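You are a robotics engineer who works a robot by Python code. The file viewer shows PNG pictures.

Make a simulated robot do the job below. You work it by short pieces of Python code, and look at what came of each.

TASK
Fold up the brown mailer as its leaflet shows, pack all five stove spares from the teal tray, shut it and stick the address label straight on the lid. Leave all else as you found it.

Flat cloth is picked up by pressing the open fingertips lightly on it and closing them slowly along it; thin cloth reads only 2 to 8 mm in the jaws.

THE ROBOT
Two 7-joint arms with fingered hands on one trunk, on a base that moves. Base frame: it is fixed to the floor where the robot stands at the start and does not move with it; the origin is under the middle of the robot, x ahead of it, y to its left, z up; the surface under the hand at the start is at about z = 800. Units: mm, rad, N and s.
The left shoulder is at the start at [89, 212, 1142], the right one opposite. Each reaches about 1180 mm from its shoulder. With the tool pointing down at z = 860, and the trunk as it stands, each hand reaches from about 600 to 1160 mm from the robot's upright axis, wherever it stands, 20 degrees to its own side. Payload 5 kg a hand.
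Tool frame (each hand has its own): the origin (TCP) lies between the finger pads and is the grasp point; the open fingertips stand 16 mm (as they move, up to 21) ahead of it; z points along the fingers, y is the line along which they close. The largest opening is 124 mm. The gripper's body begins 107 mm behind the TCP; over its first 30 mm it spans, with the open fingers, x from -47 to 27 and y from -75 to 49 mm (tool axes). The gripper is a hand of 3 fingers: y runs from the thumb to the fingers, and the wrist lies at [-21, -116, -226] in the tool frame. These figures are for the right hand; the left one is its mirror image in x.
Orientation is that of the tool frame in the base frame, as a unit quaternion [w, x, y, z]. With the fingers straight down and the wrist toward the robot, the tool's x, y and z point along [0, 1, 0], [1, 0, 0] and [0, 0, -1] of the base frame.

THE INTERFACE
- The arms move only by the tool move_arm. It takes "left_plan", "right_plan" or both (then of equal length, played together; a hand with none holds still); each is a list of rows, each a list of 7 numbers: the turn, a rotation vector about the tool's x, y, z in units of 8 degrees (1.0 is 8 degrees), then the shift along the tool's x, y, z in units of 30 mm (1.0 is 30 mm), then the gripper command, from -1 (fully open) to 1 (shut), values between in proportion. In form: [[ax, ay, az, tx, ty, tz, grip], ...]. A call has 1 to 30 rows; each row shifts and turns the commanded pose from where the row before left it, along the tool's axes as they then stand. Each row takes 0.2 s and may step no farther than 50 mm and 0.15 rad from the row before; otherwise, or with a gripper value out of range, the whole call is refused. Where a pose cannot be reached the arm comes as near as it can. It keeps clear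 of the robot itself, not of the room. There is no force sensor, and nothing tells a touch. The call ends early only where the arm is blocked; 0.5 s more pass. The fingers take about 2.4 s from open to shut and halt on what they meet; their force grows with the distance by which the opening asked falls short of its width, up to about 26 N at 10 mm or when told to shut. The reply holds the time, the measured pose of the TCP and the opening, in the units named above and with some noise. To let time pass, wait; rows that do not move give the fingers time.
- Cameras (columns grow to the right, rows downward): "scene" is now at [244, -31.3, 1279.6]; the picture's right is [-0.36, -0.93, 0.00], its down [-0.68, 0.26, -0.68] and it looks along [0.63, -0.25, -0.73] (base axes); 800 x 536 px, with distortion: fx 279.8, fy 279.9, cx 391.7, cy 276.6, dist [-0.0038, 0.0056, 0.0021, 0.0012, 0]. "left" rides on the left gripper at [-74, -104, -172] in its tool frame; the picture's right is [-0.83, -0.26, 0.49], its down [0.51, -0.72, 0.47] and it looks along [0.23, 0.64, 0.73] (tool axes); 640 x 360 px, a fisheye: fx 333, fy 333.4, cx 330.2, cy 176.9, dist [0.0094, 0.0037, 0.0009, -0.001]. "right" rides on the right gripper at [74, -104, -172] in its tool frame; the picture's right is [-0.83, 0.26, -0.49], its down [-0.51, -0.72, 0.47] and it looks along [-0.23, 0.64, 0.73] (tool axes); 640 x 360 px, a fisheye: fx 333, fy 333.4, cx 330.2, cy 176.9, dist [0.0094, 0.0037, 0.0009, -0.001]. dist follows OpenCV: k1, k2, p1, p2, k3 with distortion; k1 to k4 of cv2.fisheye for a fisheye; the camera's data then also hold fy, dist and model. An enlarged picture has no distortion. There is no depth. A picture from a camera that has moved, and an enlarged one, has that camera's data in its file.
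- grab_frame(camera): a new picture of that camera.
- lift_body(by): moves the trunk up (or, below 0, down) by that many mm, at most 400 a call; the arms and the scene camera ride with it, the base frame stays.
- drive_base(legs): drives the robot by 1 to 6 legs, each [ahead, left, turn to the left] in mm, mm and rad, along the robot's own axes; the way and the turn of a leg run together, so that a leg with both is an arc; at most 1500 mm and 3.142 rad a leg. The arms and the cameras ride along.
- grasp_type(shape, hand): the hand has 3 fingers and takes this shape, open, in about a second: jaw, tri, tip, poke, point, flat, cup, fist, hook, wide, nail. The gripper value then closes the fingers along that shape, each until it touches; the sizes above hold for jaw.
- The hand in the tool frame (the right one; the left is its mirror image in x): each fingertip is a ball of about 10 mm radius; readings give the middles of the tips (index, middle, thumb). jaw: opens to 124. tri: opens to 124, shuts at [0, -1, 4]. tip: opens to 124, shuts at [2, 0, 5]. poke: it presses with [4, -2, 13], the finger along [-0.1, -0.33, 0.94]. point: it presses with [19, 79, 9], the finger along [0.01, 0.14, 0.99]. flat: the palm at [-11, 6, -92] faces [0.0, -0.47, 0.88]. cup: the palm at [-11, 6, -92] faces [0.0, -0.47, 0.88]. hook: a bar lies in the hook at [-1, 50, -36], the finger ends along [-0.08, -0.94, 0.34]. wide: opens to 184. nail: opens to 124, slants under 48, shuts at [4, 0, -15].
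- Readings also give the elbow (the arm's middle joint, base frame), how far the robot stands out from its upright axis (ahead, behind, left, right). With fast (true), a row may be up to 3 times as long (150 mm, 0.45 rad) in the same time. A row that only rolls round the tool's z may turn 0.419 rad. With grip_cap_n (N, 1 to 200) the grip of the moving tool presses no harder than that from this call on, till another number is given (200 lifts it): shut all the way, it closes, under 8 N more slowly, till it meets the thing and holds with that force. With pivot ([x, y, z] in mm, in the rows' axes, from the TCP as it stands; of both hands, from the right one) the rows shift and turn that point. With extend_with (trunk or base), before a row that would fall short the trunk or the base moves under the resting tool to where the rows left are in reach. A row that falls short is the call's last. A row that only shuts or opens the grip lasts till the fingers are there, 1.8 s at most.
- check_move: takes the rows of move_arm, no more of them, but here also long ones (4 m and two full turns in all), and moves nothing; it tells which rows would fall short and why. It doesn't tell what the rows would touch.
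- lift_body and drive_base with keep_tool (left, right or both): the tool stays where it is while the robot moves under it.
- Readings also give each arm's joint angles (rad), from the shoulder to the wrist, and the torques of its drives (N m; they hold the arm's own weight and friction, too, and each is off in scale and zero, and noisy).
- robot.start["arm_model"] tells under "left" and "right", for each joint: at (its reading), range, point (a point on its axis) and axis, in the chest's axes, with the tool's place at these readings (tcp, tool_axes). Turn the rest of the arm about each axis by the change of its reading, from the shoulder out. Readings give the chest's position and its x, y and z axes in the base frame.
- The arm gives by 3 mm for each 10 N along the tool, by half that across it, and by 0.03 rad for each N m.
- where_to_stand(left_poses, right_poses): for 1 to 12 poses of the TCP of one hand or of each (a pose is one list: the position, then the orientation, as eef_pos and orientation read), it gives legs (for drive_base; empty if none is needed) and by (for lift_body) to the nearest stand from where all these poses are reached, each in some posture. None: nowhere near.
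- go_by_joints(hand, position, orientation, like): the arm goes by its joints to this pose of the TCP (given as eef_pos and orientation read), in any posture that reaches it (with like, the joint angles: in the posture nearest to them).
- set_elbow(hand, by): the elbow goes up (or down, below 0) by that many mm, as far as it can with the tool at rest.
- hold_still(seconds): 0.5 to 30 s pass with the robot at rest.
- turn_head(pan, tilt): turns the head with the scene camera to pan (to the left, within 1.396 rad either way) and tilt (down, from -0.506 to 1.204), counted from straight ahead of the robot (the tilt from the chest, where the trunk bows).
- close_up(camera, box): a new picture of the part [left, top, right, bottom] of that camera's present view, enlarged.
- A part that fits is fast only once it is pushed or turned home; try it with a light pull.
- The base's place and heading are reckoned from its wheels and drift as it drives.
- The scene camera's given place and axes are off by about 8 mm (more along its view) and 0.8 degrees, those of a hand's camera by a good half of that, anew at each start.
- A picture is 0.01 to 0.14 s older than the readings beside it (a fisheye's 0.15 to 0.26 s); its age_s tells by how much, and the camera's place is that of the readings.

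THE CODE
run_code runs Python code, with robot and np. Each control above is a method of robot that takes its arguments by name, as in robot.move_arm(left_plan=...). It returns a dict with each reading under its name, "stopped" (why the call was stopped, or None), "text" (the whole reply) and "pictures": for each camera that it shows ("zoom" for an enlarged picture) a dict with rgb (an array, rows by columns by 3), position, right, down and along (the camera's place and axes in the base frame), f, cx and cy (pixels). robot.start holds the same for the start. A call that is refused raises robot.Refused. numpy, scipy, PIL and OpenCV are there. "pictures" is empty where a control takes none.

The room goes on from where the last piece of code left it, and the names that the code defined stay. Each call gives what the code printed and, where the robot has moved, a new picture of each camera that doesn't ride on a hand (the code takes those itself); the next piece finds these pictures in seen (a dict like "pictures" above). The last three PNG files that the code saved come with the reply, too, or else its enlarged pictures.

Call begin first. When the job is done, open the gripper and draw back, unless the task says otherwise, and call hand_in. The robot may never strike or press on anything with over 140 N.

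Request:
begin()

```text
The code runs in /workdir/runs/start0.
time: 0.0
left_eef_pos: [827.0, 87.2, 1062.6]
left_orientation: [0.0, 0.707, 0.707, 0.001]
left_gripper_width: 123.6
left_shape: jaw
left_fingertips: [[-9.3, 71.1, 4.4], [15.9, 72.1, 4.6], [0.0, -72.2, 2.3]]
left_joint angles: [1.724, 0.351, -0.606, 1.742, 0.59, -1.936, 0.677]
left_joint torques: [57.67, -1.06, 12.3, 5.04, -1.17, 1.21, 0.31]
left_elbow: [515.5, 356.9, 976.6]
right_eef_pos: [617.4, -419.6, 1014.5]
right_orientation: [-0.001, 0.707, 0.707, 0.0]
right_gripper_width: 123.9
right_shape: jaw
right_fingertips: [[9.2, 70.8, 3.6], [-16.1, 71.6, 5.0], [-0.2, -71.7, 1.7]]
right_joint angles: [1.114, 1.395, -0.197, 2.203, -1.901, 1.426, -2.478]
right_joint torques: [21.16, 25.55, 15.02, 0.15, -0.45, -0.91, 0.17]
right_elbow: [164.6, -681.0, 1081.7]
trunk travel left (down, up): [-333.0, 230.0]
robot x, y, heading: [0.8, 2.9, 0.0]
stands out: [923.0, 288.0, 446.0, 770.0]
chest position: [72.1, 0.6, 1151.6]
chest axes: [[0.835, 0.0, -0.5503], [0.0, 1.0, 0.0], [0.5503, 0.0, 0.835]]
head pan, tilt: [-0.37, 0.822]
at 0 s; pictures: scene
```

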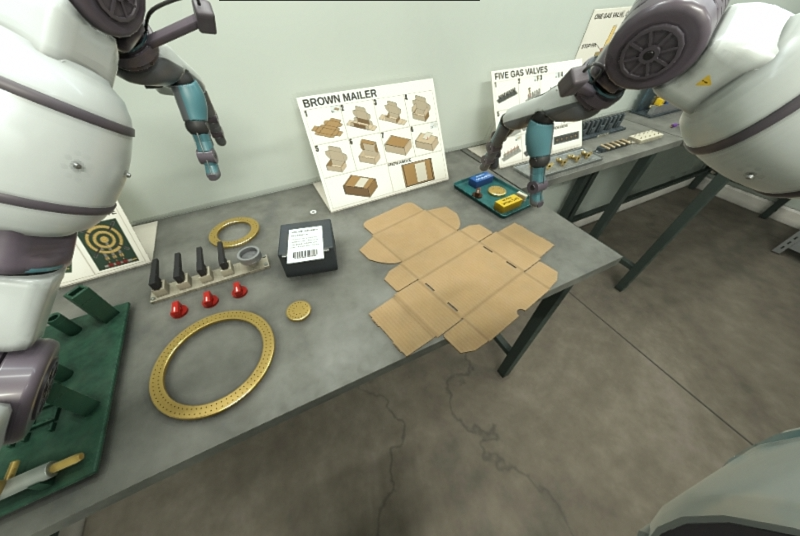

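```python
from PIL import Image
import json
print(robot.start.keys())
r=robot.close_up(camera="scene", box=[290,70,460,215])
print(r['text'])
Image.fromarray(r['pictures']['zoom']['rgb']).save('a.png')
r=robot.close_up(camera="scene", box=[350,180,570,370])
Image.fromarray(r['pictures']['zoom']['rgb']).save('b.png')
r=robot.close_up(camera="scene", box=[440,155,550,225])
Image.fromarray(r['pictures']['zoom']['rgb']).save('c.png')
print(robot.start['arm_model'])
```

```text
dict_keys(['stopped', 'text', 'time', 'left_eef_pos', 'left_orientation', 'left_gripper_width', 'left_shape', 'left_fingertips', 'left_joint angles', 'left_joint torques', 'left_elbow', 'right_eef_pos', 'right_orientation', 'right_gripper_width', 'right_shape', 'right_fingertips', 'right_joint angles', 'right_joint torques', 'right_elbow', 'trunk travel left (down, up)', 'robot x, y, heading', 'stands out', 'chest position', 'chest axes', 'head pan, tilt', 'pictures', 'arm_model'])
3.68 times; it has an f, cx and cy of its own
{'left': {'at': [1.72439, 0.35081, -0.60493, 1.74201, 0.5894, -1.93592, 0.67649], 'range': [[-1.15192, 2.96706], [-0.40143, 2.56563], [-2.56563, 2.56563], [0.03491, 2.51327], [-2.86234, 2.86234], [-2.00713, 2.00713], [-3.00197, 3.00197]], 'point': [[20.0, 127.9, 0.0], [20.0, 211.7, 0.0], [153.2, 261.0, 20.6], [466.4, 356.9, 99.0], [486.7, 283.2, 223.1], [459.1, 107.6, 465.2], [510.9, 107.6, 446.7]], 'axis': [[0.0, -1.0, 0.0], [-0.153, 0.0, 0.9882], [-0.9281, -0.3436, -0.1437], [0.3663, -0.7725, -0.5187], [0.0919, 0.5848, -0.806], [-0.2102, -0.7798, -0.5897], [-0.942, 0.0001, 0.3357]], 'slides': [False, False, False, False, False, False, False], 'tcp': [679.8, 86.2, 340.6], 'tool_axes': [[0.0, 1.0, -0.0001], [0.835, 0.0, 0.5503], [0.5503, -0.0001, -0.835]]}, 'right': {'at': [1.11282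, 1.39469, -0.19757, 2.20278, -1.90101, 1.42663, -2.47872], 'range': [[-1.15192, 2.96706], [-0.40143, 2.56563], [-2.56563, 2.56563], [0.03491, 2.51327], [-2.86234, 2.86234], [-2.00713, 2.00713], [-3.00197, 3.00197]], 'point': [[20.0, -128.0, 0.0], [20.0, -211.7, 0.0], [42.6, -353.0, -11.1], [117.0, -681.5, -8.6], [190.5, -623.2, 103.0], [309.6, -440.2, 309.2], [361.4, -440.2, 290.8]], 'axis': [[0.0, -1.0, 0.0], [-0.4421, 0.0, -0.897], [0.1572, -0.9845, -0.0775], [-0.7791, -0.1719, 0.6028], [0.3967, 0.6094, 0.6865], [-0.2065, 0.7879, -0.5801], [0.9421, 0.0, -0.3353]], 'slides': [False, False, False, False, False, False, False], 'tcp': [530.4, -418.9, 184.7], 'tool_axes': [[-0.0002, 1.0, -0.0005], [0.8348, 0.0004, 0.5506], [0.5506, -0.0003, -0.8348]]}}
at 0 s; pictures: a.png, b.png, c.png
```

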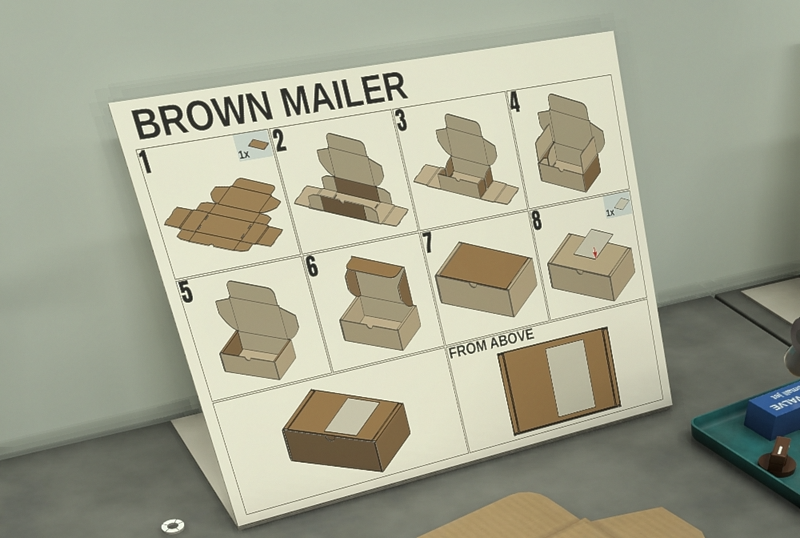

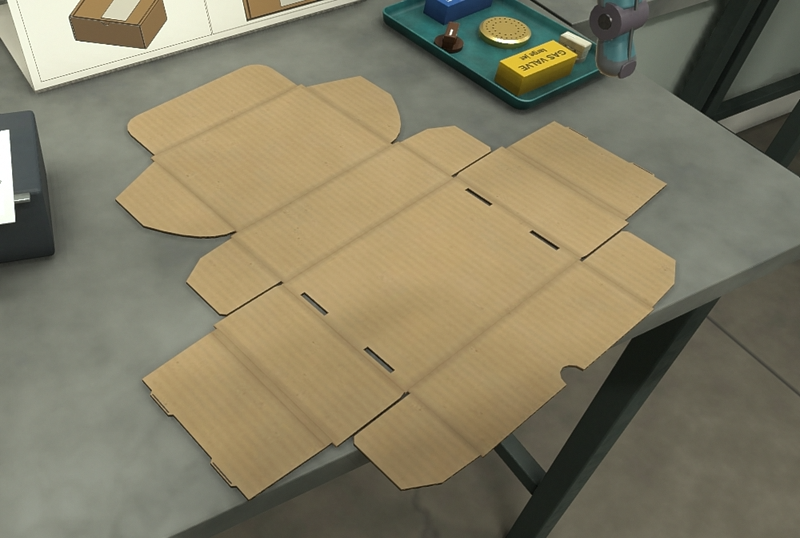

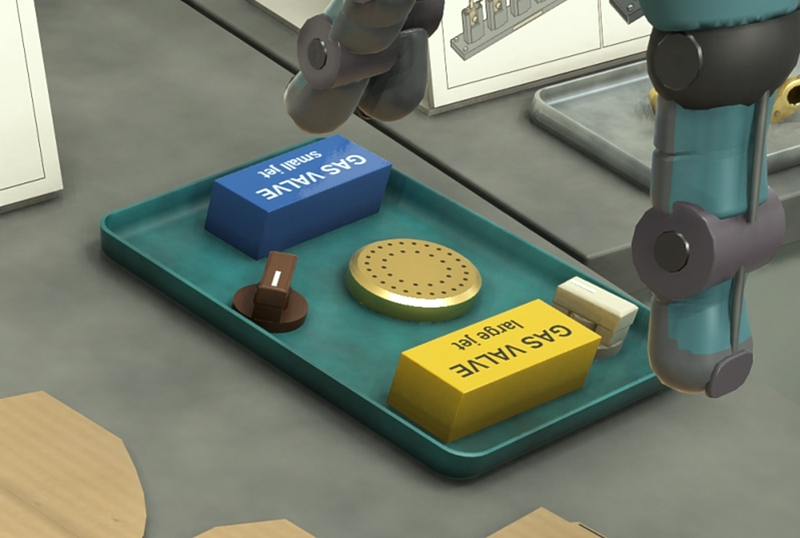

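```python
def zoom(box,name,cam='scene'):
    r=robot.close_up(camera=cam, box=box)
    p=r['pictures']['zoom']
    Image.fromarray(p['rgb']).save(name)
    return p
zoom([302,95,385,150],'a.png')
zoom([370,85,445,135],'b.png')
zoom([315,125,450,210],'c.png')
```

```text
at 0 s; pictures: a.png, b.png, c.png
```

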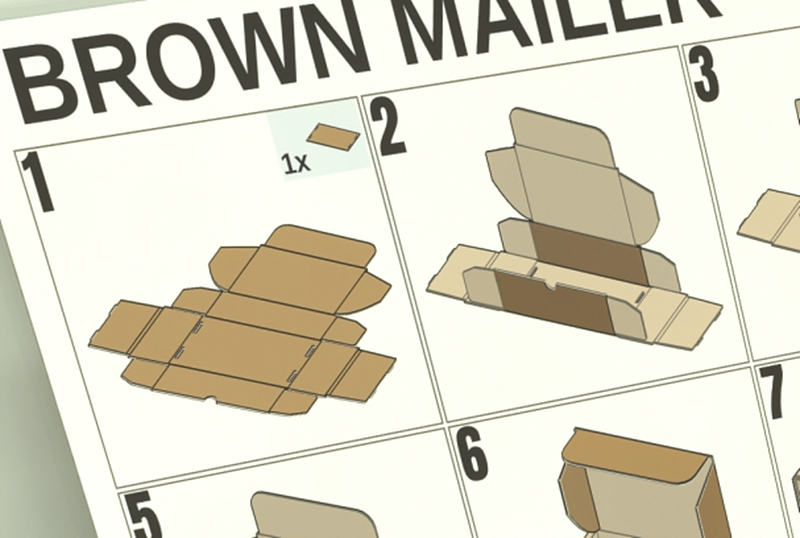

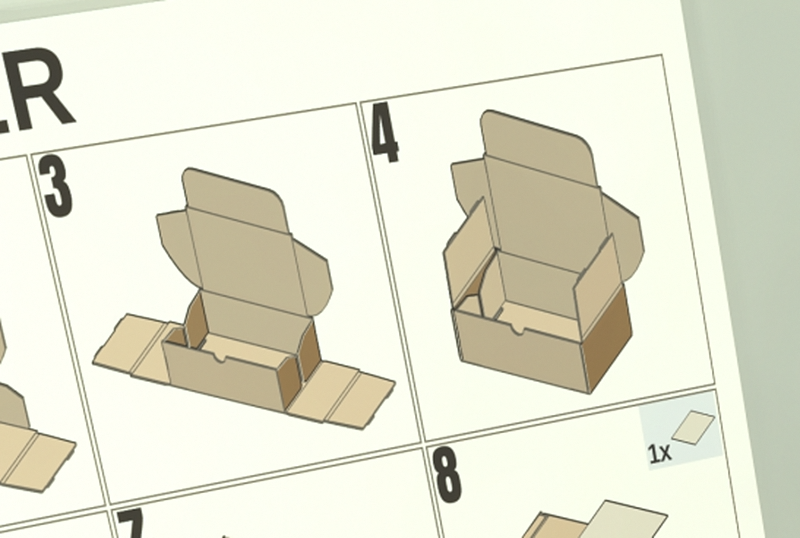

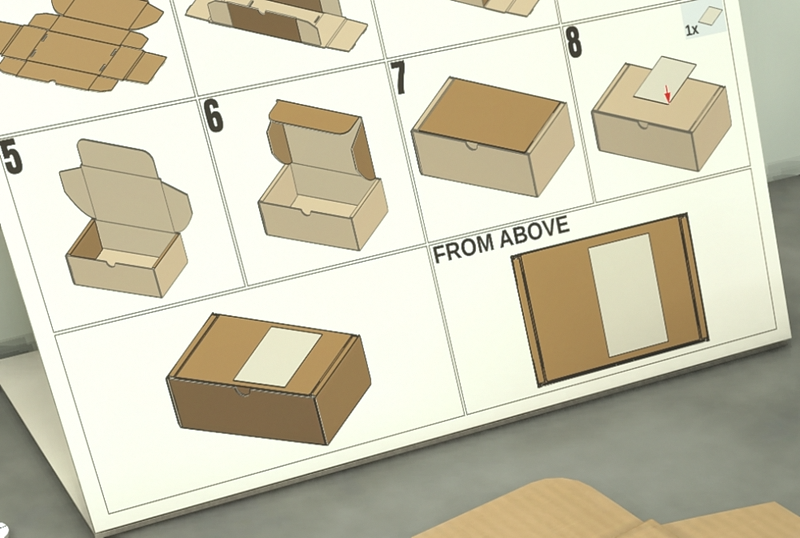

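```python
zoom([265,205,355,290],'a.png')
for c,n in (('left','b.png'),('right','c.png')):
    r=robot.grab_frame(camera=c)
    p=r['pictures'][c]
    Image.fromarray(p['rgb']).save(n)
    print({k:v for k,v in p.items() if k!='rgb'})
print({k:v for k,v in robot.start['pictures']['scene'].items() if k!='rgb'})
```

```text
{'position': array([ 721.7,   14.7, 1234.1]), 'right': array([-0.2616, -0.8298, -0.4931]), 'down': array([-0.7223,  0.5072, -0.4702]), 'along': array([ 0.6402,  0.2332, -0.732 ]), 'f': 333.0, 'cx': 330.2, 'cy': 176.9, 'fy': 333.4, 'dist': array([ 0.0094,  0.0037,  0.0009, -0.001 ]), 'model': 'fisheye', 'age_s': 0.236}
{'position': array([ 511.3, -344.8, 1186.5]), 'right': array([ 0.2614, -0.8298,  0.4931]), 'down': array([-0.7214, -0.5074, -0.4713]), 'along': array([ 0.6413, -0.2326, -0.7312]), 'f': 333.0, 'cx': 330.2, 'cy': 176.9, 'fy': 333.4, 'dist': array([ 0.0094,  0.0037,  0.0009, -0.001 ]), 'model': 'fisheye', 'age_s': 0.184}
{'position': array([ 244. ,  -31.3, 1279.6]), 'right': array([-0.3613, -0.9325,  0.    ]), 'down': array([-0.6833,  0.2647, -0.6805]), 'along': array([ 0.6345, -0.2458, -0.7328]), 'f': 279.8, 'cx': 391.7, 'cy': 276.6, 'fy': 279.9, 'dist': array([-0.0038,  0.0056,  0.0021,  0.0012,  0.    ]), 'model': 'radial', 'age_s': 0.082}
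at 0 s; pictures: a.png, b.png, c.png
```

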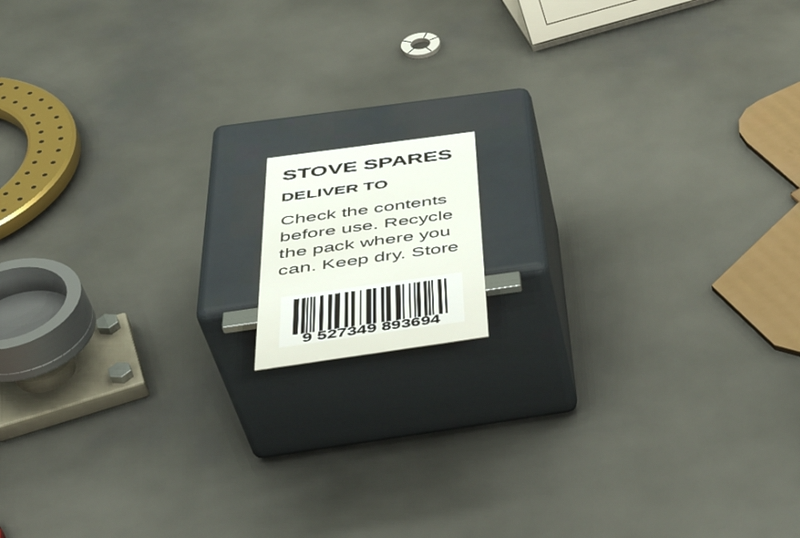

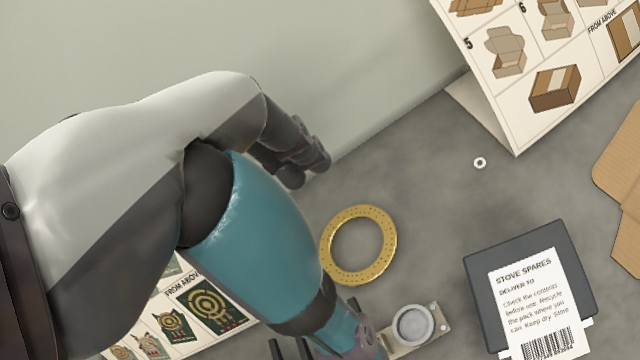

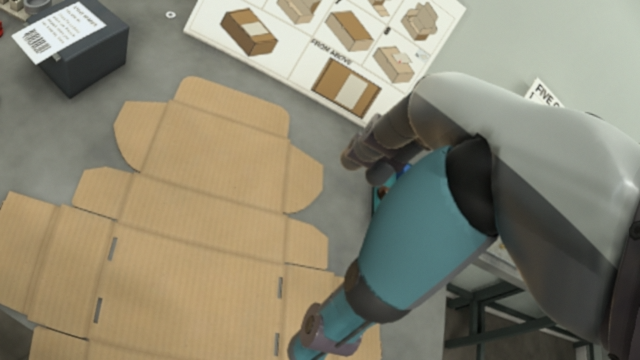

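```python
import cv2, time
from scipy.spatial.transform import Rotation as Rot
def camR(p): return np.stack([p['right'],p['down'],p['along']],axis=1).astype(float)
def proj(p,X):
    X=np.asarray(X,float); sh=X.shape[:-1]
    C=(X.reshape(-1,3)-np.asarray(p['position'],float))@camR(p)
    fx=p['f']; fy=p.get('fy',fx) or fx
    m=p.get('model'); d=p.get('dist')
    if m=='fisheye':
        r=np.hypot(C[:,0],C[:,1])+1e-9; th=np.arctan2(r,C[:,2])
        thd=th*(1+d[0]*th**2+d[1]*th**4+d[2]*th**6+d[3]*th**8)
        x=C[:,0]/r*thd; y=C[:,1]/r*thd
    else:
        z=np.where(C[:,2]>1,C[:,2],np.nan)
        x=C[:,0]/z; y=C[:,1]/z
        if d is not None and m=='radial':
            r2=x*x+y*y; k=1+d[0]*r2+d[1]*r2**2+d[4]*r2**3
            x,y=x*k+2*d[2]*x*y+d[3]*(r2+2*x*x), y*k+d[2]*(r2+2*y*y)+2*d[3]*x*y
    return np.stack([fx*x+p['cx'],fy*y+p['cy']],-1).reshape(sh+(2,))
def ray(p,u,v):
    fx=p['f']; fy=p.get('fy',fx) or fx
    x=(u-p['cx'])/fx; y=(v-p['cy'])/fy
    m=p.get('model'); d=p.get('dist')
    if m=='fisheye':
        thd=np.hypot(x,y)+1e-12; th=thd
        for i in range(20): th=thd/(1+d[0]*th**2+d[1]*th**4+d[2]*th**6+d[3]*th**8)
        c=np.array([x/thd*np.sin(th),y/thd*np.sin(th),np.cos(th)])
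    else:
        if d is not None and m=='radial':
            x0,y0=x,y
            for i in range(20):
                r2=x*x+y*y; k=1+d[0]*r2+d[1]*r2**2+d[4]*r2**3
                x,y=(x0-(2*d[2]*x*y+d[3]*(r2+2*x*x)))/k,(y0-(d[2]*(r2+2*y*y)+2*d[3]*x*y))/k
        c=np.array([x,y,1.]); c/=np.linalg.norm(c)
    w=camR(p)@c
    return w/np.linalg.norm(w)
def onz(p,u,v,z):
    d=ray(p,u,v); o=np.asarray(p['position'],float)
    return o+d*(z-o[2])/d[2]
def tri(*obs):
    A=np.zeros((3,3)); b=np.zeros(3)
    for p,u,v in obs:
        d=ray(p,u,v); M=np.eye(3)-np.outer(d,d); A+=M; b+=M@np.asarray(p['position'],float)
    X=np.linalg.solve(A,b)
    res=[np.linalg.norm(np.cross(ray(p,u,v),X-p['position'])) for p,u,v in obs]
    return X,np.round(res,1)
def ortho(p,z,xr,yr,s=1.5,name=None,grid=50):
    # picture: up = +x, right = -y
    xs=np.arange(xr[1],xr[0],-1/s); ys=np.arange(yr[1],yr[0],-1/s)
    X,Y=np.meshgrid(xs,ys,indexing='ij')
    uv=proj(p,np.stack([X,Y,np.full_like(X,z)],-1)).astype(np.float32)
    uv=np.nan_to_num(uv,nan=-1)
    im=cv2.remap(np.ascontiguousarray(p['rgb']),uv[...,0],uv[...,1],cv2.INTER_CUBIC)
    if grid:
        ov=im.copy()
        for x in range(int(np.ceil(xr[0]/grid))*grid,int(xr[1]),grid):
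            r=int(round((xr[1]-x)*s)); cv2.line(ov,(0,r),(im.shape[1],r),(0,255,255),1); cv2.putText(im,str(x),(2,r-2),0,0.4,(255,255,0),1); cv2.putText(ov,str(x),(2,r-2),0,0.4,(255,255,0),1)
        for y in range(int(np.ceil(yr[0]/grid))*grid,int(yr[1]),grid):
            c=int(round((yr[1]-y)*s)); cv2.line(ov,(c,0),(c,im.shape[0]),(0,255,255),1); cv2.putText(im,str(y),(c+2,12),0,0.4,(255,255,0),1); cv2.putText(ov,str(y),(c+2,12),0,0.4,(255,255,0),1)
        im=cv2.addWeighted(im,0.7,ov,0.3,0)
    if name: Image.fromarray(im).save(name)
    return im
def grab(c,name=None):
    p=robot.grab_frame(camera=c)['pictures'][c]
    if name: Image.fromarray(p['rgb']).save(name)
    return p
pz=zoom([350,180,570,370],'z.png')
print({k:v for k,v in pz.items() if k!='rgb'})
pr=grab('right'); pl=grab('left')
print(tri((pz,314,303),(pr,112,249)))
print(tri((pz,379,359),(pr,98,310)))
print(tri((pz,479,197),(pr,281,288)))
print(tri((pz,117,200),(pr,123,101)))
ortho(pz,803,(330,900),(-620,0),1.5,'a.png')
ortho(pr,803,(330,900),(-620,0),1.5,'b.png')
import os; os.remove('z.png')
```

```text
{'position': array([ 244. ,  -31.3, 1279.6]), 'right': array([-0.3613, -0.9325,  0.    ]), 'down': array([-0.6833,  0.2647, -0.6805]), 'along': array([ 0.6345, -0.2458, -0.7328]), 'f': 791.0, 'cx': 207.2, 'cy': 274.0, 'age_s': 0.082}
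(array([ 590.22374056, -257.0811114 ,  808.91622105]), array([2.1, 2.1]))
(array([ 523.9798242 , -277.44655357,  809.26080377]), array([2., 2.]))
(array([ 650.30799866, -452.68648375,  807.11225144]), array([3.1, 3.1]))
(array([ 762.88335951, -146.69638673,  809.73533372]), array([0.3, 0.3]))
at 0 s; pictures: a.png, b.png
```

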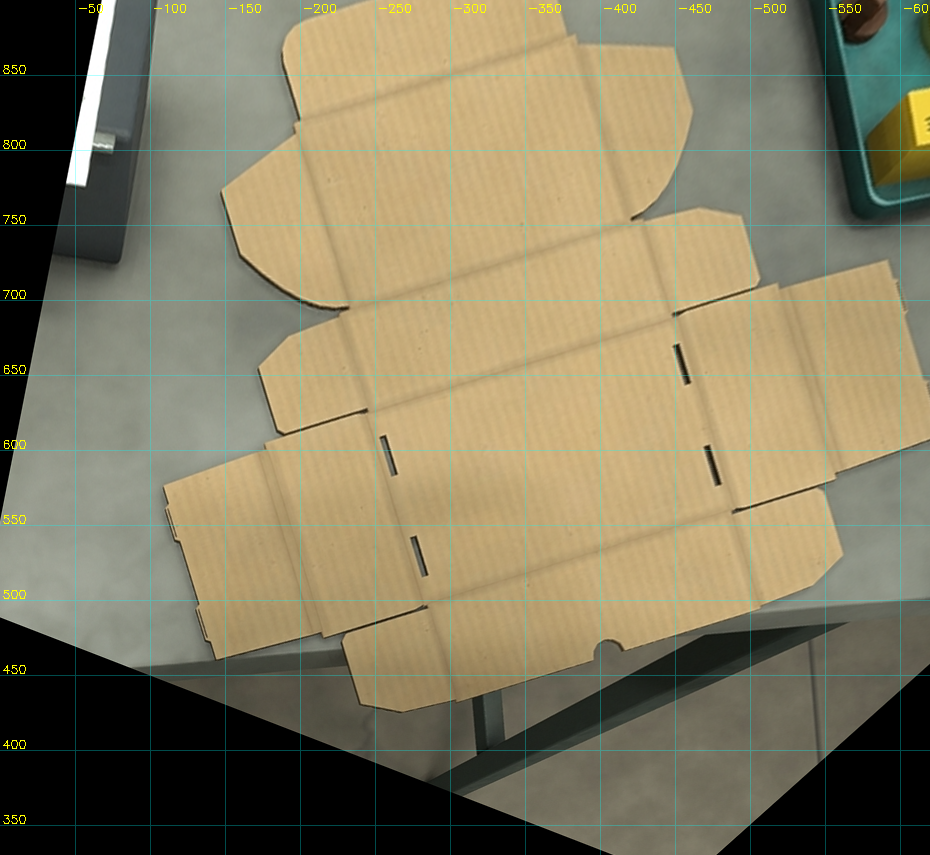

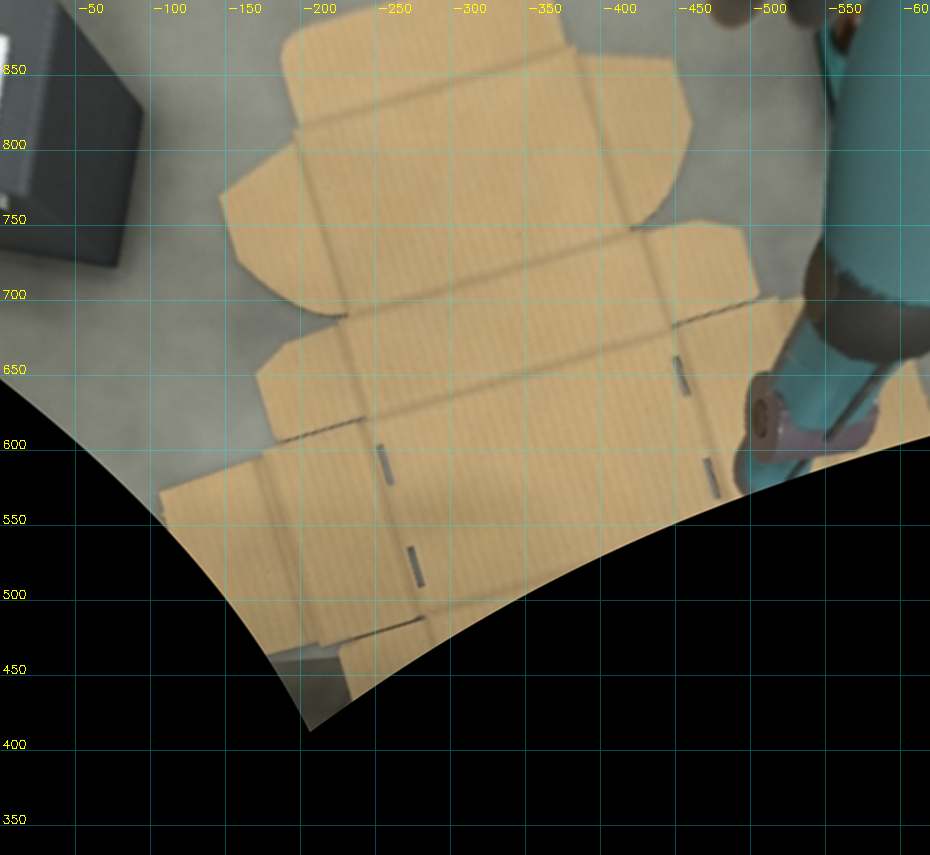

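```python
p0=grab('scene')
ortho(p0,803,(350,1200),(-900,400),0.8,'a.png',grid=100)
r=robot.turn_head(pan=-1.39,tilt=0.7); Image.fromarray(r['pictures']['scene']['rgb']).save('b.png') if r['pictures'] else grab('scene','b.png')
r=robot.turn_head(pan=1.39,tilt=0.7); Image.fromarray(r['pictures']['scene']['rgb']).save('c.png') if r['pictures'] else grab('scene','c.png')
r=robot.turn_head(pan=-0.37,tilt=0.82)
print(r['text'])
```

```text
time: 6.7
left_eef_pos: [827.0, 87.2, 1062.6]
left_orientation: [0.0, 0.707, 0.707, 0.001]
left_gripper_width: 123.6
left_shape: jaw
left_fingertips: [[-9.3, 71.1, 4.4], [15.9, 72.1, 4.6], [0.0, -72.2, 2.3]]
left_joint angles: [1.724, 0.351, -0.606, 1.742, 0.59, -1.936, 0.677]
left_joint torques: [58.1, -0.45, 11.27, 5.01, -1.34, 1.1, 0.28]
left_elbow: [515.5, 356.9, 976.6]
right_eef_pos: [617.4, -419.7, 1014.5]
right_orientation: [-0.001, 0.707, 0.707, 0.0]
right_gripper_width: 123.7
right_shape: jaw
right_fingertips: [[9.2, 70.8, 3.6], [-16.1, 71.6, 5.0], [-0.2, -71.7, 1.7]]
right_joint angles: [1.114, 1.395, -0.197, 2.203, -1.901, 1.426, -2.478]
right_joint torques: [20.89, 25.89, 15.3, 0.1, -0.45, -0.92, 0.16]
right_elbow: [164.6, -681.0, 1081.7]
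trunk travel left (down, up): [-333.0, 230.0]
robot x, y, heading: [0.8, 2.9, 0.0]
stands out: [923.0, 288.0, 446.0, 770.0]
chest position: [72.1, 0.6, 1151.6]
chest axes: [[0.835, 0.0, -0.5503], [0.0, 1.0, 0.0], [0.5503, 0.0, 0.835]]
head pan, tilt: [-0.37, 0.822]
at 7 s; pictures: scene, a.png, b.png, c.png
```

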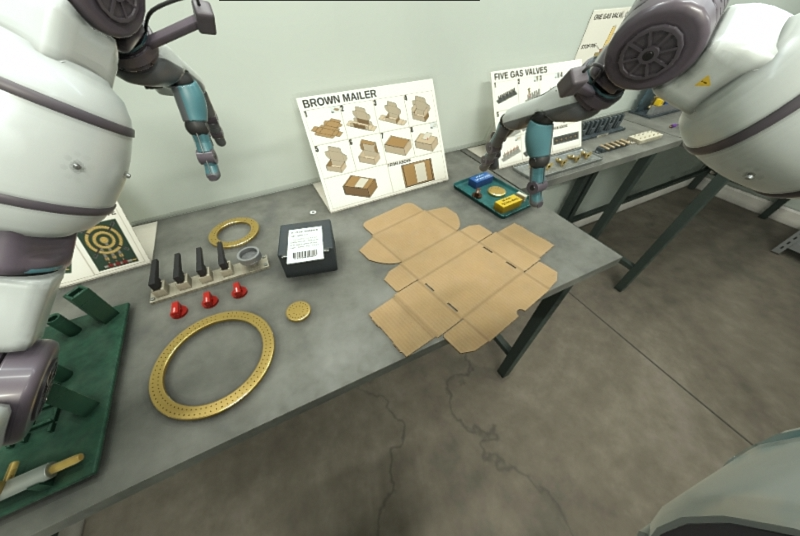

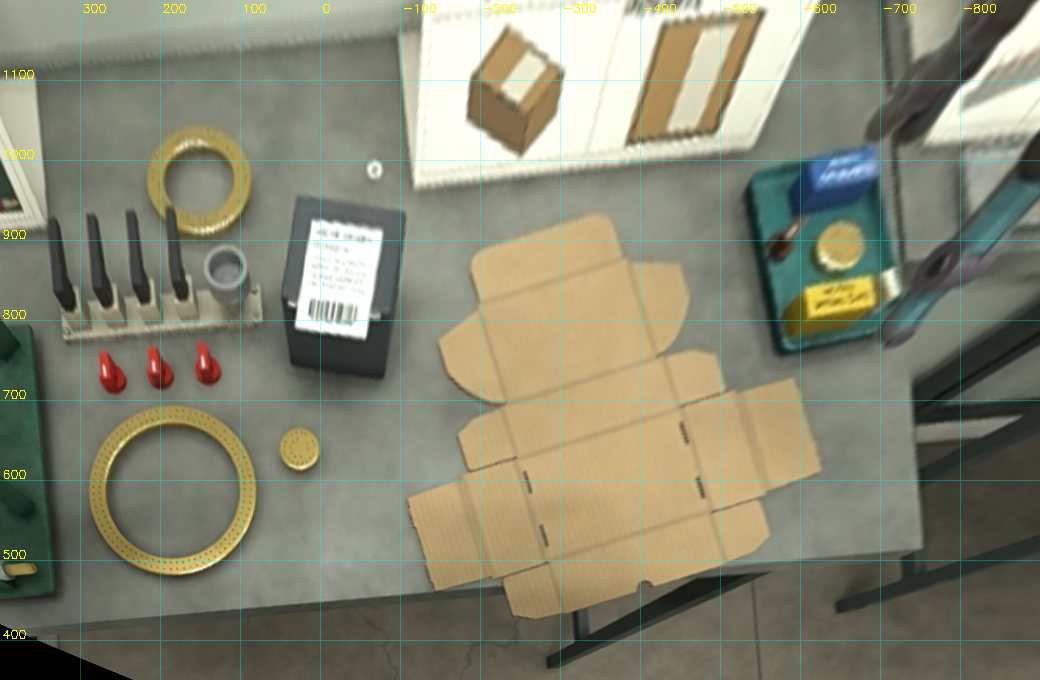

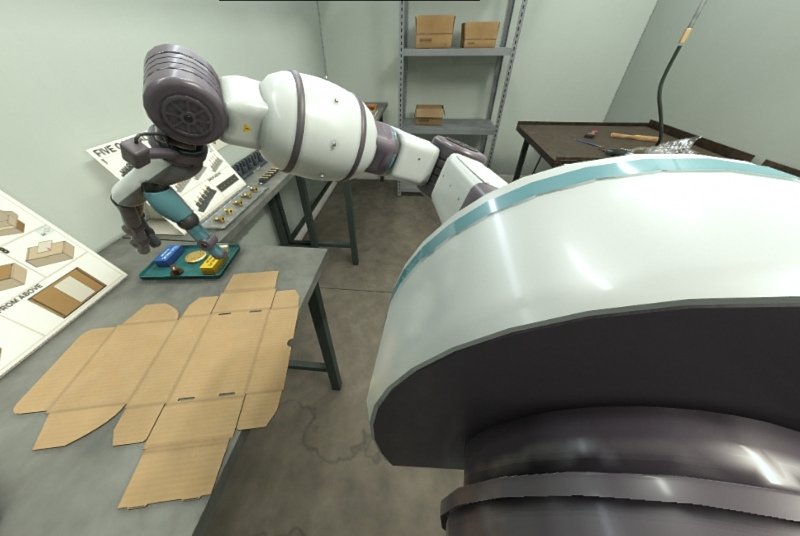

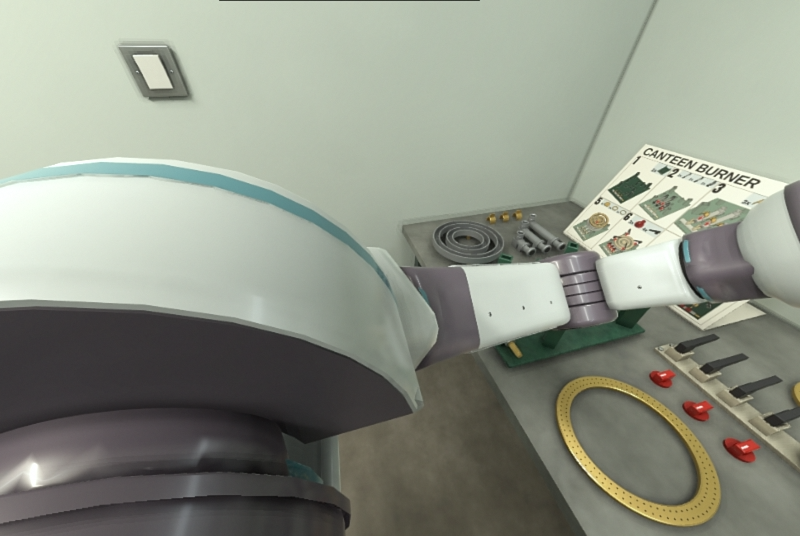

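```python
S={'r':robot.start}
def q2R(q): return Rot.from_quat([q[1],q[2],q[3],q[0]]).as_matrix()
def R2q(R):
    q=Rot.from_matrix(R).as_quat(); return [float(q[3]),float(q[0]),float(q[1]),float(q[2])]
def upd(r):
    if 'left_eef_pos' in r: S['r']=r
    return r
def pose(h):
    r=S['r']; return np.array(r[h+'_eef_pos'],float), q2R(r[h+'_orientation'])
def Rz(d): return Rot.from_euler('z',d,degrees=True).as_matrix()
def Ry(d): return Rot.from_euler('y',d,degrees=True).as_matrix()
def Rx(d): return Rot.from_euler('x',d,degrees=True).as_matrix()
R0=np.array([[0,1,0],[1,0,0],[0,0,-1]],float).T
AM=robot.start['arm_model']
def fk(h,q,chest=None,allpts=False):
    m=AM[h]; R=np.eye(3); t=np.zeros(3); pts=[]; axs=[]
    for i in range(7):
        a=np.array(m['axis'][i]); a=a/np.linalg.norm(a); p=np.array(m['point'][i])
        pts.append(R@p+t); axs.append(R@a)
        Ri=Rot.from_rotvec(a*(q[i]-m['at'][i])).as_matrix()
        t=R@(p-Ri@p)+t; R=R@Ri
    P=R@np.array(m['tcp'])+t; T=R@np.array(m['tool_axes']).T
    if chest is None: chest=(np.array(S['r']['chest position']),np.array(S['r']['chest axes']).T)
    cp,cR=chest
    if allpts: return cp+cR@P,cR@T,[cp+cR@p for p in pts],[cR@a for a in axs]
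    return cp+cR@P,cR@T
for h in('left','right'):
    P,T,pts,axs=fk(h,S['r'][h+'_joint angles'],allpts=True); print(P.round(1),T.round(3)); print(np.round(pts)); print([ (T.T@(p-P)).round() for p in pts[3:]])
r=upd(robot.turn_head(pan=-1.39,tilt=0.7)); pb=r['pictures']['scene']
print(onz(pb,517,125,800),onz(pb,560,165,800),onz(pb,790,185,800))
r=upd(robot.turn_head(pan=-0.37,tilt=0.82))
```

```text
[ 827.    86.6 1061.2] [[ 0.     1.    -0.001]
 [ 1.    -0.     0.   ]
 [ 0.    -0.001 -1.   ]]
[[  89.  128. 1141.]
 [  89.  212. 1141.]
 [ 211.  262. 1084.]
 [ 516.  358.  977.]
 [ 601.  284. 1070.]
 [ 712.  108. 1287.]
 [ 745.  108. 1243.]]
[array([ 271., -311.,   84.]), array([ 197., -226.,   -8.]), array([  21., -116., -226.]), array([  21.,  -83., -182.])]
[ 616.9 -418.2 1015. ] [[-0.     1.     0.003]
 [ 1.     0.     0.   ]
 [ 0.     0.003 -1.   ]]
[[  89. -127. 1141.]
 [  89. -211. 1141.]
 [ 102. -352. 1119.]
 [ 165. -681. 1080.]
 [ 288. -623. 1133.]
 [ 500. -440. 1240.]
 [ 534. -440. 1196.]]
[array([-263., -452.,  -67.]), array([-204., -329., -119.]), array([ -21., -116., -226.]), array([ -21.,  -83., -182.])]
Traceback (most recent call last):
  File "code6", line 30, in <module>
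    r=upd(robot.turn_head(pan=-1.39,tilt=0.7)); pb=r['pictures']['scene']
                                                   ~~~~~~~~~~~~~^^^^^^^^^
KeyError: 'scene'
at 8 s; pictures: scene
```

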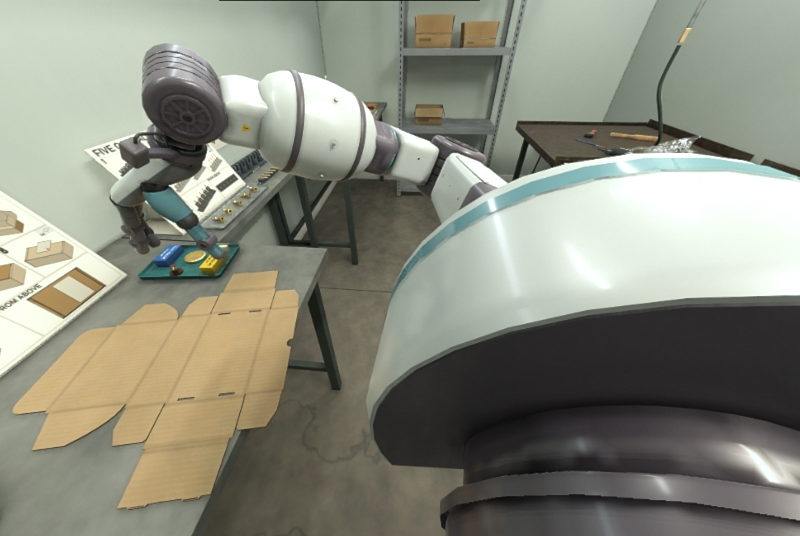

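```python
pb=grab('scene')
print(onz(pb,517,125,800),onz(pb,555,165,800),onz(pb,790,185,800))
r=upd(robot.turn_head(pan=0,tilt=0.5))
print(r['text'])
```

```text
[ -333.38718526 -2599.16907471   800.        ] [ -384.15285915 -1693.52532821   800.        ] [-1302.78962935 -1586.02487445   800.        ]
time: 10.3
left_eef_pos: [827.0, 87.2, 1062.6]
left_orientation: [0.0, 0.707, 0.707, 0.001]
left_gripper_width: 123.6
left_shape: jaw
left_fingertips: [[-9.3, 71.1, 4.4], [15.9, 72.1, 4.6], [0.0, -72.2, 2.3]]
left_joint angles: [1.724, 0.351, -0.606, 1.742, 0.59, -1.936, 0.677]
left_joint torques: [58.58, -1.06, 12.38, 4.34, -1.23, 1.2, 0.43]
left_elbow: [515.5, 356.9, 976.6]
right_eef_pos: [617.4, -419.7, 1014.5]
right_orientation: [-0.001, 0.707, 0.707, 0.0]
right_gripper_width: 123.7
right_shape: jaw
right_fingertips: [[9.2, 70.8, 3.6], [-16.1, 71.6, 5.0], [-0.2, -71.7, 1.7]]
right_joint angles: [1.114, 1.395, -0.197, 2.203, -1.901, 1.426, -2.478]
right_joint torques: [21.2, 25.78, 15.17, 0.06, -0.46, -0.92, 0.15]
right_elbow: [164.6, -681.0, 1081.7]
trunk travel left (down, up): [-333.0, 230.0]
robot x, y, heading: [0.8, 2.9, 0.0]
stands out: [923.0, 288.0, 446.0, 770.0]
chest position: [72.1, 0.6, 1151.6]
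chest axes: [[0.835, 0.0, -0.5503], [0.0, 1.0, 0.0], [0.5503, 0.0, 0.835]]
head pan, tilt: [0.0, 0.497]
at 10 s; pictures: scene
```

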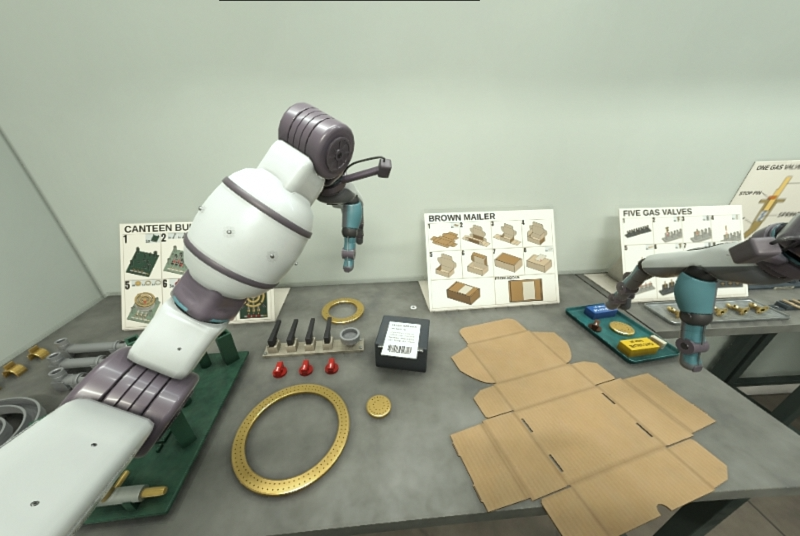

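```python
def brief(r=None):
    r=r or S['r']
    print('t',r['time'],'stopped',r['stopped'])
    for h in('left','right'):
        print(h,r[h+'_eef_pos'],r[h+'_orientation'],'w',r[h+'_gripper_width'],r[h+'_shape'],'q',r[h+'_joint angles'],'elb',r[h+'_elbow'])
r=upd(robot.lift_body(by=150)); brief(); print(r['chest position'],r['chest axes'],r['trunk travel left (down, up)'])
r=upd(robot.drive_base(legs=[[-150,0,0],[0,-570,0],[0,0,0.30]])); brief(); print(r['robot x, y, heading'],r['chest position'],r['chest axes'])
r=upd(robot.turn_head(pan=0,tilt=0.75))
```

```text
t 12.7 stopped None
left [828.7, 86.9, 1212.1] [0.0, 0.708, 0.706, -0.004] w 123.6 jaw q [1.478, 0.229, -0.471, 1.646, 0.426, -1.939, 0.518] elb [490.0, 304.7, 1109.9]
right [617.8, -418.3, 1162.7] [-0.001, 0.707, 0.707, 0.0] w 123.7 jaw q [1.101, 1.335, -0.389, 2.129, -1.936, 1.442, -2.503] elb [162.9, -673.7, 1221.9]
[38.6, 0.2, 1301.5] [[0.9279, 0.0002, -0.3727], [-0.0001, 1.0, 0.0002], [0.3727, -0.0002, 0.9279]] [-483.0, 80.0]
t 20.4 stopped None
left [612.6, -243.6, 1212.7] [-0.001, 0.59, 0.807, 0.001] w 123.7 jaw q [1.48, 0.229, -0.476, 1.646, 0.422, -1.939, 0.517] elb [225.7, -138.7, 1109.5]
right [567.8, -790.1, 1164.9] [-0.001, 0.588, 0.809, 0.0] w 123.7 jaw q [1.103, 1.335, -0.387, 2.131, -1.936, 1.443, -2.503] elb [212.3, -1171.2, 1221.7]
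[-146.8, -578.6, 0.308] [-112.2, -567.7, 1302.1] [[0.8837, 0.2845, -0.3717], [-0.3061, 0.952, 0.0009], [0.3541, 0.1129, 0.9284]]
at 22 s; pictures: scene
```

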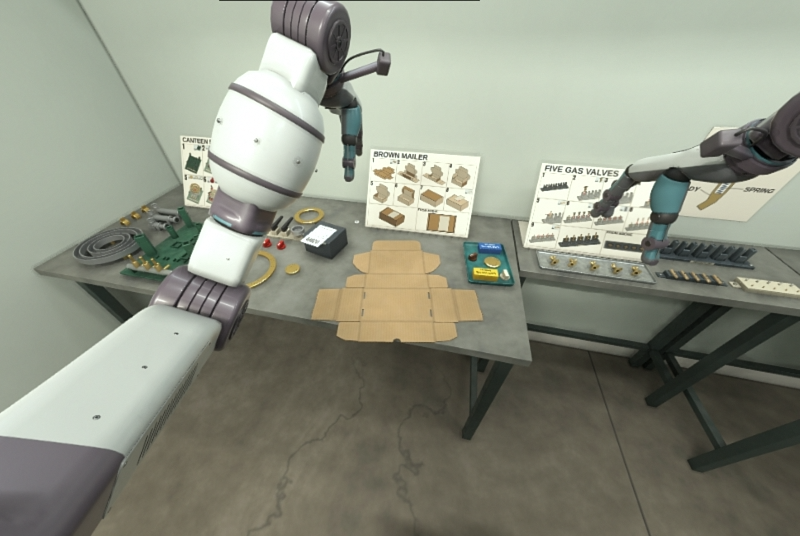

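```python
W={'o':np.array([590.,-365.,0.]),'R':Rz(17.3)}
def toW(P): return W['R'].T@(np.asarray(P,float)-W['o'])
def toB(P): return W['R']@np.asarray(P,float)+W['o']
def pose(h):
    r=S['r']; return toW(r[h+'_eef_pos']), W['R'].T@q2R(r[h+'_orientation'])
def camW(p):
    p=dict(p); p['position']=toW(p['position'])
    for k in('right','down','along'): p[k]=W['R'].T@np.asarray(p[k],float)
    return p
def grab(c,name=None):
    p=camW(robot.grab_frame(camera=c)['pictures'][c])
    if name: Image.fromarray(p['rgb']).save(name)
    return p
def zoom(box,name=None,cam='scene'):
    p=camW(robot.close_up(camera=cam, box=[int(round(b)) for b in box])['pictures']['zoom'])
    if name: Image.fromarray(p['rgb']).save(name)
    return p
def zat(cam,X,half,name=None,pc=None):
    # zoom on a 3D point, half = half width in mm
    pc=pc or grab(cam)
    uv=proj(pc,np.array(X,float)); H,Wd=pc['rgb'].shape[:2]
    hw=half/np.linalg.norm(np.array(X)-pc['position'])*pc['f']; hw=min(hw,Wd/2-1); hh=hw*H/Wd
    u=np.clip(uv[0],hw,Wd-hw); v=np.clip(uv[1],hh,H-hh)
    return zoom([u-hw,v-hh,u+hw,v+hh],name,cam)
def chestW():
    r=S['r']; return toW(r['chest position']), W['R'].T@np.array(r['chest axes']).T
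CMD={}; GR={'left':-1.,'right':-1.}
def sync(hs=('left','right')):
    for h in hs: CMD[h]=pose(h)
sync()
def ori(yaw=0,pitch=0,roll=0):
    # yaw about vertical; pitch>0 : fingers tilt forward (away from wrist); roll>0: fingers tilt to the hand's left
    return Rz(yaw)@Rx(roll)@Ry(-pitch)@R0
def interp(start,wps,step,rstep):
    P,R,g=start; out=[]
    for w in wps:
        P1=np.array(w[0],float) if w[0] is not None else P
        R1=w[1] if len(w)>1 and w[1] is not None else R
        g1=w[2] if len(w)>2 and w[2] is not None else g
        rv=Rot.from_matrix(R.T@R1).as_rotvec()
        n=max(1,int(np.ceil(max(np.linalg.norm(P1-P)/step,np.linalg.norm(rv)/rstep)-1e-6)))
        for i in range(1,n+1):
            out.append((P+(P1-P)*i/n,R@Rot.from_rotvec(rv*i/n).as_matrix(),g1))
        P,R,g=P1,R1,g1
    return out
def torows(start,path):
    P,R=start; rows=[]
    for P1,R1,g in path:
        rv=Rot.from_matrix(R.T@R1).as_rotvec(); t=R.T@(P1-P)
        rows.append([float(a) for a in list(np.degrees(rv)/8)+list(t/30)+[g]]); P,R=P1,R1
    return rows
def show(hs=('left','right')):
    r=S['r']
    for h in hs:
        P,R=pose(h); e=P-CMD[h][0]; ang=np.degrees(Rot.from_matrix(R@CMD[h][1].T).as_rotvec())
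        print(h[0].upper(),'P',P.round(1),'err',e.round(1),'aerr',ang.round(1),'w',r[h+'_gripper_width'],r[h+'_shape'],'elb',toW(r[h+'_elbow']).round(),'q',np.round(r[h+'_joint angles'],2))
def play(paths,verbose=True,**kw):
    n=max(len(p) for p in paths.values())
    for h in paths: paths[h]=paths[h]+[paths[h][-1]]*(n-len(paths[h]))
    ok=True
    for i in range(0,n,30):
        a={h+'_plan':torows(CMD[h],paths[h][i:i+30]) for h in paths}
        r=upd(robot.move_arm(**a,**kw))
        for h in paths:
            l=paths[h][i:i+30][-1]; CMD[h]=(l[0],l[1]); GR[h]=l[2]
        if r['stopped']:
            print('STOPPED',r['stopped']); show(list(paths)); sync(list(paths)); ok=False; break
    if verbose and ok: show(list(paths))
    return ok
def mv(left=None,right=None,step=30,rstep=0.12,verbose=True,**kw):
    paths={}
    for h,w in(('left',left),('right',right)):
        if w is not None:
            if isinstance(w,tuple): w=[w]
            paths[h]=interp(CMD[h]+(GR[h],),w,step,rstep)
    return play(paths,verbose,**kw)
def chk(left=None,right=None,step=50,rstep=0.15):
    a={}
    for h,w in(('left',left),('right',right)):
        if w is not None:
            if isinstance(w,tuple): w=[w]
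            a[h+'_plan']=torows(CMD[h],interp(CMD[h]+(GR[h],),w,1e4,10))
    t=robot.check_move(**a)['text']; print(t); return t
show()
chk(right=([-50,-120,1000],ori(30)))
mv(right=([-50,-150,1020],ori(30)))
```

```text
L P [  57.2  109.  1212.5] err [0. 0. 0.] aerr [0. 0. 0.] w 123.7 jaw elb [-283.  326. 1109.] q [ 1.48  0.23 -0.48  1.65  0.42 -1.94  0.52]
R P [-147.  -396.9 1164.2] err [0. 0. 0.] aerr [0. 0. 0.] w 123.7 jaw elb [-596. -656. 1222.] q [ 1.1   1.34 -0.39  2.13 -1.94  1.44 -2.5 ]
every row is in reach
right fingertips at the last pose, as now bent (base frame): [[620.0, -437.0, 997.0], [639.0, -454.0, 996.0], [529.0, -548.0, 999.0]]
R P [ -48.4 -148.9 1021.3] err [1.6 1.1 1.3] aerr [-0.2 -0.  -0. ] w 123.7 jaw elb [-424. -517. 1081.] q [ 1.22  0.8  -0.72  1.96 -2.17  1.38 -2.81]
at 24 s; pictures: scene
```

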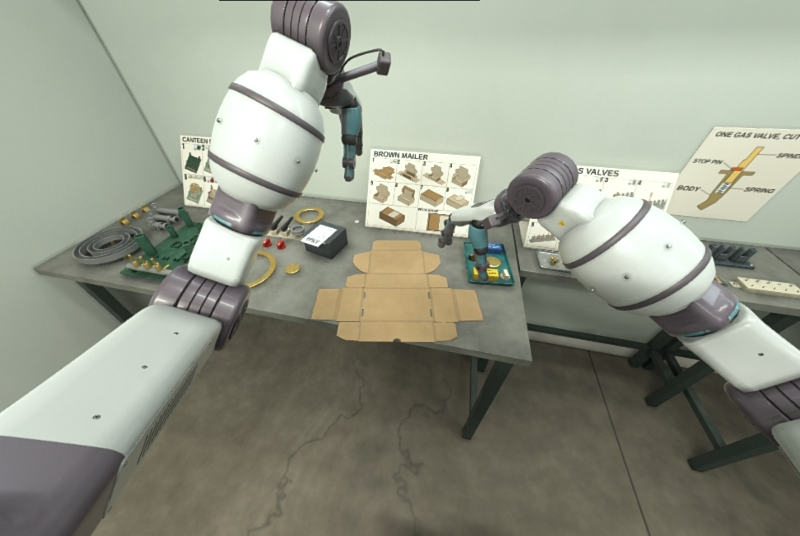

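```python
from scipy.optimize import least_squares
LIM=np.array(AM['left']['range'])
def ik(h,P,R,q0=None,chest=None,wq=0.5):
    chest=chest or chestW()
    q0=np.array(q0 if q0 is not None else S['r'][h+'_joint angles'],float)
    def f(q):
        p,T=fk(h,q,chest); return np.r_[p-P,300*Rot.from_matrix(T@R.T).as_rotvec(),wq*(q-q0)]
    s=least_squares(f,np.clip(q0,LIM[:,0]+.03,LIM[:,1]-.03),bounds=(LIM[:,0]+.02,LIM[:,1]-.02))
    return s.x,np.linalg.norm(s.fun[:6])
def gbj(h,P,R,like=None):
    kw={} if like is None else {'like':[float(a) for a in like]}
    r=upd(robot.go_by_joints(hand=h,position=[float(a) for a in toB(P)],orientation=R2q(W['R']@R),**kw))
    CMD[h]=(np.array(P,float),R); 
    if r['stopped']: print('STOPPED',r['stopped']); sync([h])
    show([h])
def shape(h,s):
    r=upd(robot.grasp_type(shape=s,hand=h)); GR[h]=-1.; print(h,s,r[h+'_fingertips'],r[h+'_gripper_width'],r['stopped'])
mv(right=([-80,-220,1150],ori(20)))
q,e=ik('right',np.array([-80,-220,1150.]),ori(20),[1.2,0.9,-0.7,1.96,0.97,-1.38,0.33]); print(q,e)
gbj('right',[-80,-220,1150],ori(20),q)
```

```text
R P [ -82.2 -221.4 1150.5] err [-2.2 -1.4  0.5] aerr [ 0.1 -0.2 -0. ] w 123.7 jaw elb [-438. -559. 1144.] q [ 1.35  0.92 -0.6   2.05 -2.04  1.57 -2.66]
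[ 1.35577079  0.91674227 -0.61030376  2.04773058  1.102625   -1.56934196
  0.48370423] 0.0003287673364872195
R P [ -80.2 -219.7 1149.7] err [-0.2  0.3 -0.3] aerr [ 0.2 -0.2 -0. ] w 123.8 jaw elb [-447. -580. 1184.] q [ 1.47  1.   -0.78  2.05  1.16 -1.46  0.53]
at 32 s; pictures: scene
```

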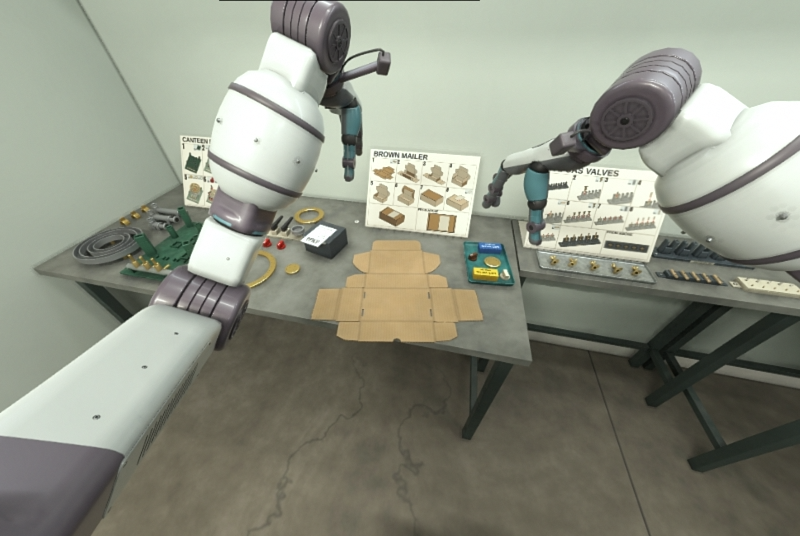

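```python
mv(left=([0,300,1200],ori(-10)),right=([-150,-40,1230],ori(90)))
upd(robot.turn_head(pan=0,tilt=0.45))
def sideview(h):
    P,R=pose(h); p=zat('scene',P+R@np.array([0,-20,-80]),200)
    s=2.0
    ys=np.arange(130,-170,-1/s); zs=np.arange(-230,40,1/s)
    Z,Y=np.meshgrid(zs,ys,indexing='ij')
    X=P+np.stack([0*Y,Y,Z],-1)@R.T
    uv=np.nan_to_num(proj(p,X),nan=-1).astype(np.float32)
    im=cv2.remap(p['rgb'],uv[...,0],uv[...,1],cv2.INTER_CUBIC); ov=im.copy()
    for y in range(-150,130,25): c=int((130-y)*s); cv2.line(ov,(c,0),(c,999),(0,255,255) if y else (255,0,0),1); cv2.putText(im,str(y),(c,12),0,.35,(0,0,0))
    for z in range(-225,40,25): c=int((z+230)*s); cv2.line(ov,(0,c),(999,c),(0,255,255) if z else (255,0,0),1); cv2.putText(im,str(z),(0,c),0,.35,(0,0,0))
    return cv2.addWeighted(im,.75,ov,.25,0)
ims=[]
ims.append(sideview('right'))
mv(right=(None,None,1.)); ims.append(sideview('right')); print(S['r']['right_fingertips'])
for s in('poke','point'):
    shape('right',s); ims.append(sideview('right'))
Image.fromarray(np.vstack([np.hstack(ims[:2]),np.hstack(ims[2:])])).save('a.png')
ims=[]
shape('right','nail'); ims.append(sideview('right'))
for g in(0.25,0.6,1.):
    mv(right=(None,None,g)); print(S['r']['right_fingertips']); ims.append(sideview('right'))
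Image.fromarray(np.vstack([np.hstack(ims[:2]),np.hstack(ims[2:])])).save('b.png')
```

```text
L P [1.0000e+00 3.0090e+02 1.2009e+03] err [1.  0.9 0.9] aerr [ 0.2 -0.   0.2] w 123.7 jaw elb [-375.  514. 1112.] q [ 1.38  0.65 -0.39  1.8   0.86 -1.8   0.35]
R P [-148.3  -39.  1229.4] err [ 1.7  1.  -0.6] aerr [ 0.3 -0.1  0.2] w 123.8 jaw elb [-320. -457. 1194.] q [ 1.63  0.64 -0.77  1.87  1.75 -1.62 -0.37]
R P [-148.1  -38.8 1229.4] err [ 1.9  1.2 -0.6] aerr [ 0.2 -0.   0.2] w 0.1 jaw elb [-322. -457. 1193.] q [ 1.63  0.64 -0.77  1.87  1.75 -1.62 -0.37]
[[9.3, 6.5, 5.0], [-16.5, 5.5, 5.1], [0.5, -9.8, 3.6]]
right poke [[3.4, 7.9, 6.4], [-13.2, -5.1, -51.2], [12.5, -0.2, -47.0]] 0.1 None
right point [[18.7, 79.9, -1.3], [-13.1, -8.7, -67.0], [24.4, 40.0, -32.8]] 0.1 None
right nail [[1.5, 71.0, 3.4], [-12.3, -5.1, -57.8], [2.7, -65.9, 4.3]] 119.3 None
R P [-148.1  -38.8 1229.4] err [ 1.9  1.2 -0.6] aerr [ 0.2 -0.   0.2] w 49.6 nail elb [-322. -457. 1193.] q [ 1.63  0.64 -0.77  1.87  1.75 -1.62 -0.37]
[[3.5, 33.1, -13.2], [-13.1, -3.7, -56.9], [2.8, -34.1, -16.1]]
R P [-148.1  -38.8 1229.4] err [ 1.9  1.2 -0.6] aerr [ 0.2 -0.   0.2] w 25.3 nail elb [-322. -457. 1193.] q [ 1.63  0.64 -0.77  1.87  1.75 -1.62 -0.37]
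[[4.6, 22.1, -14.3], [-13.1, -3.7, -56.9], [3.6, -24.3, -15.7]]
R P [-148.1  -38.8 1229.4] err [ 1.9  1.2 -0.6] aerr [ 0.2 -0.   0.2] w 0.0 nail elb [-322. -457. 1193.] q [ 1.63  0.64 -0.77  1.87  1.75 -1.62 -0.37]
[[7.0, 5.7, -14.7], [-12.7, -4.0, -58.0], [2.8, -10.4, -17.2]]
at 50 s; pictures: scene, a.png, b.png
```

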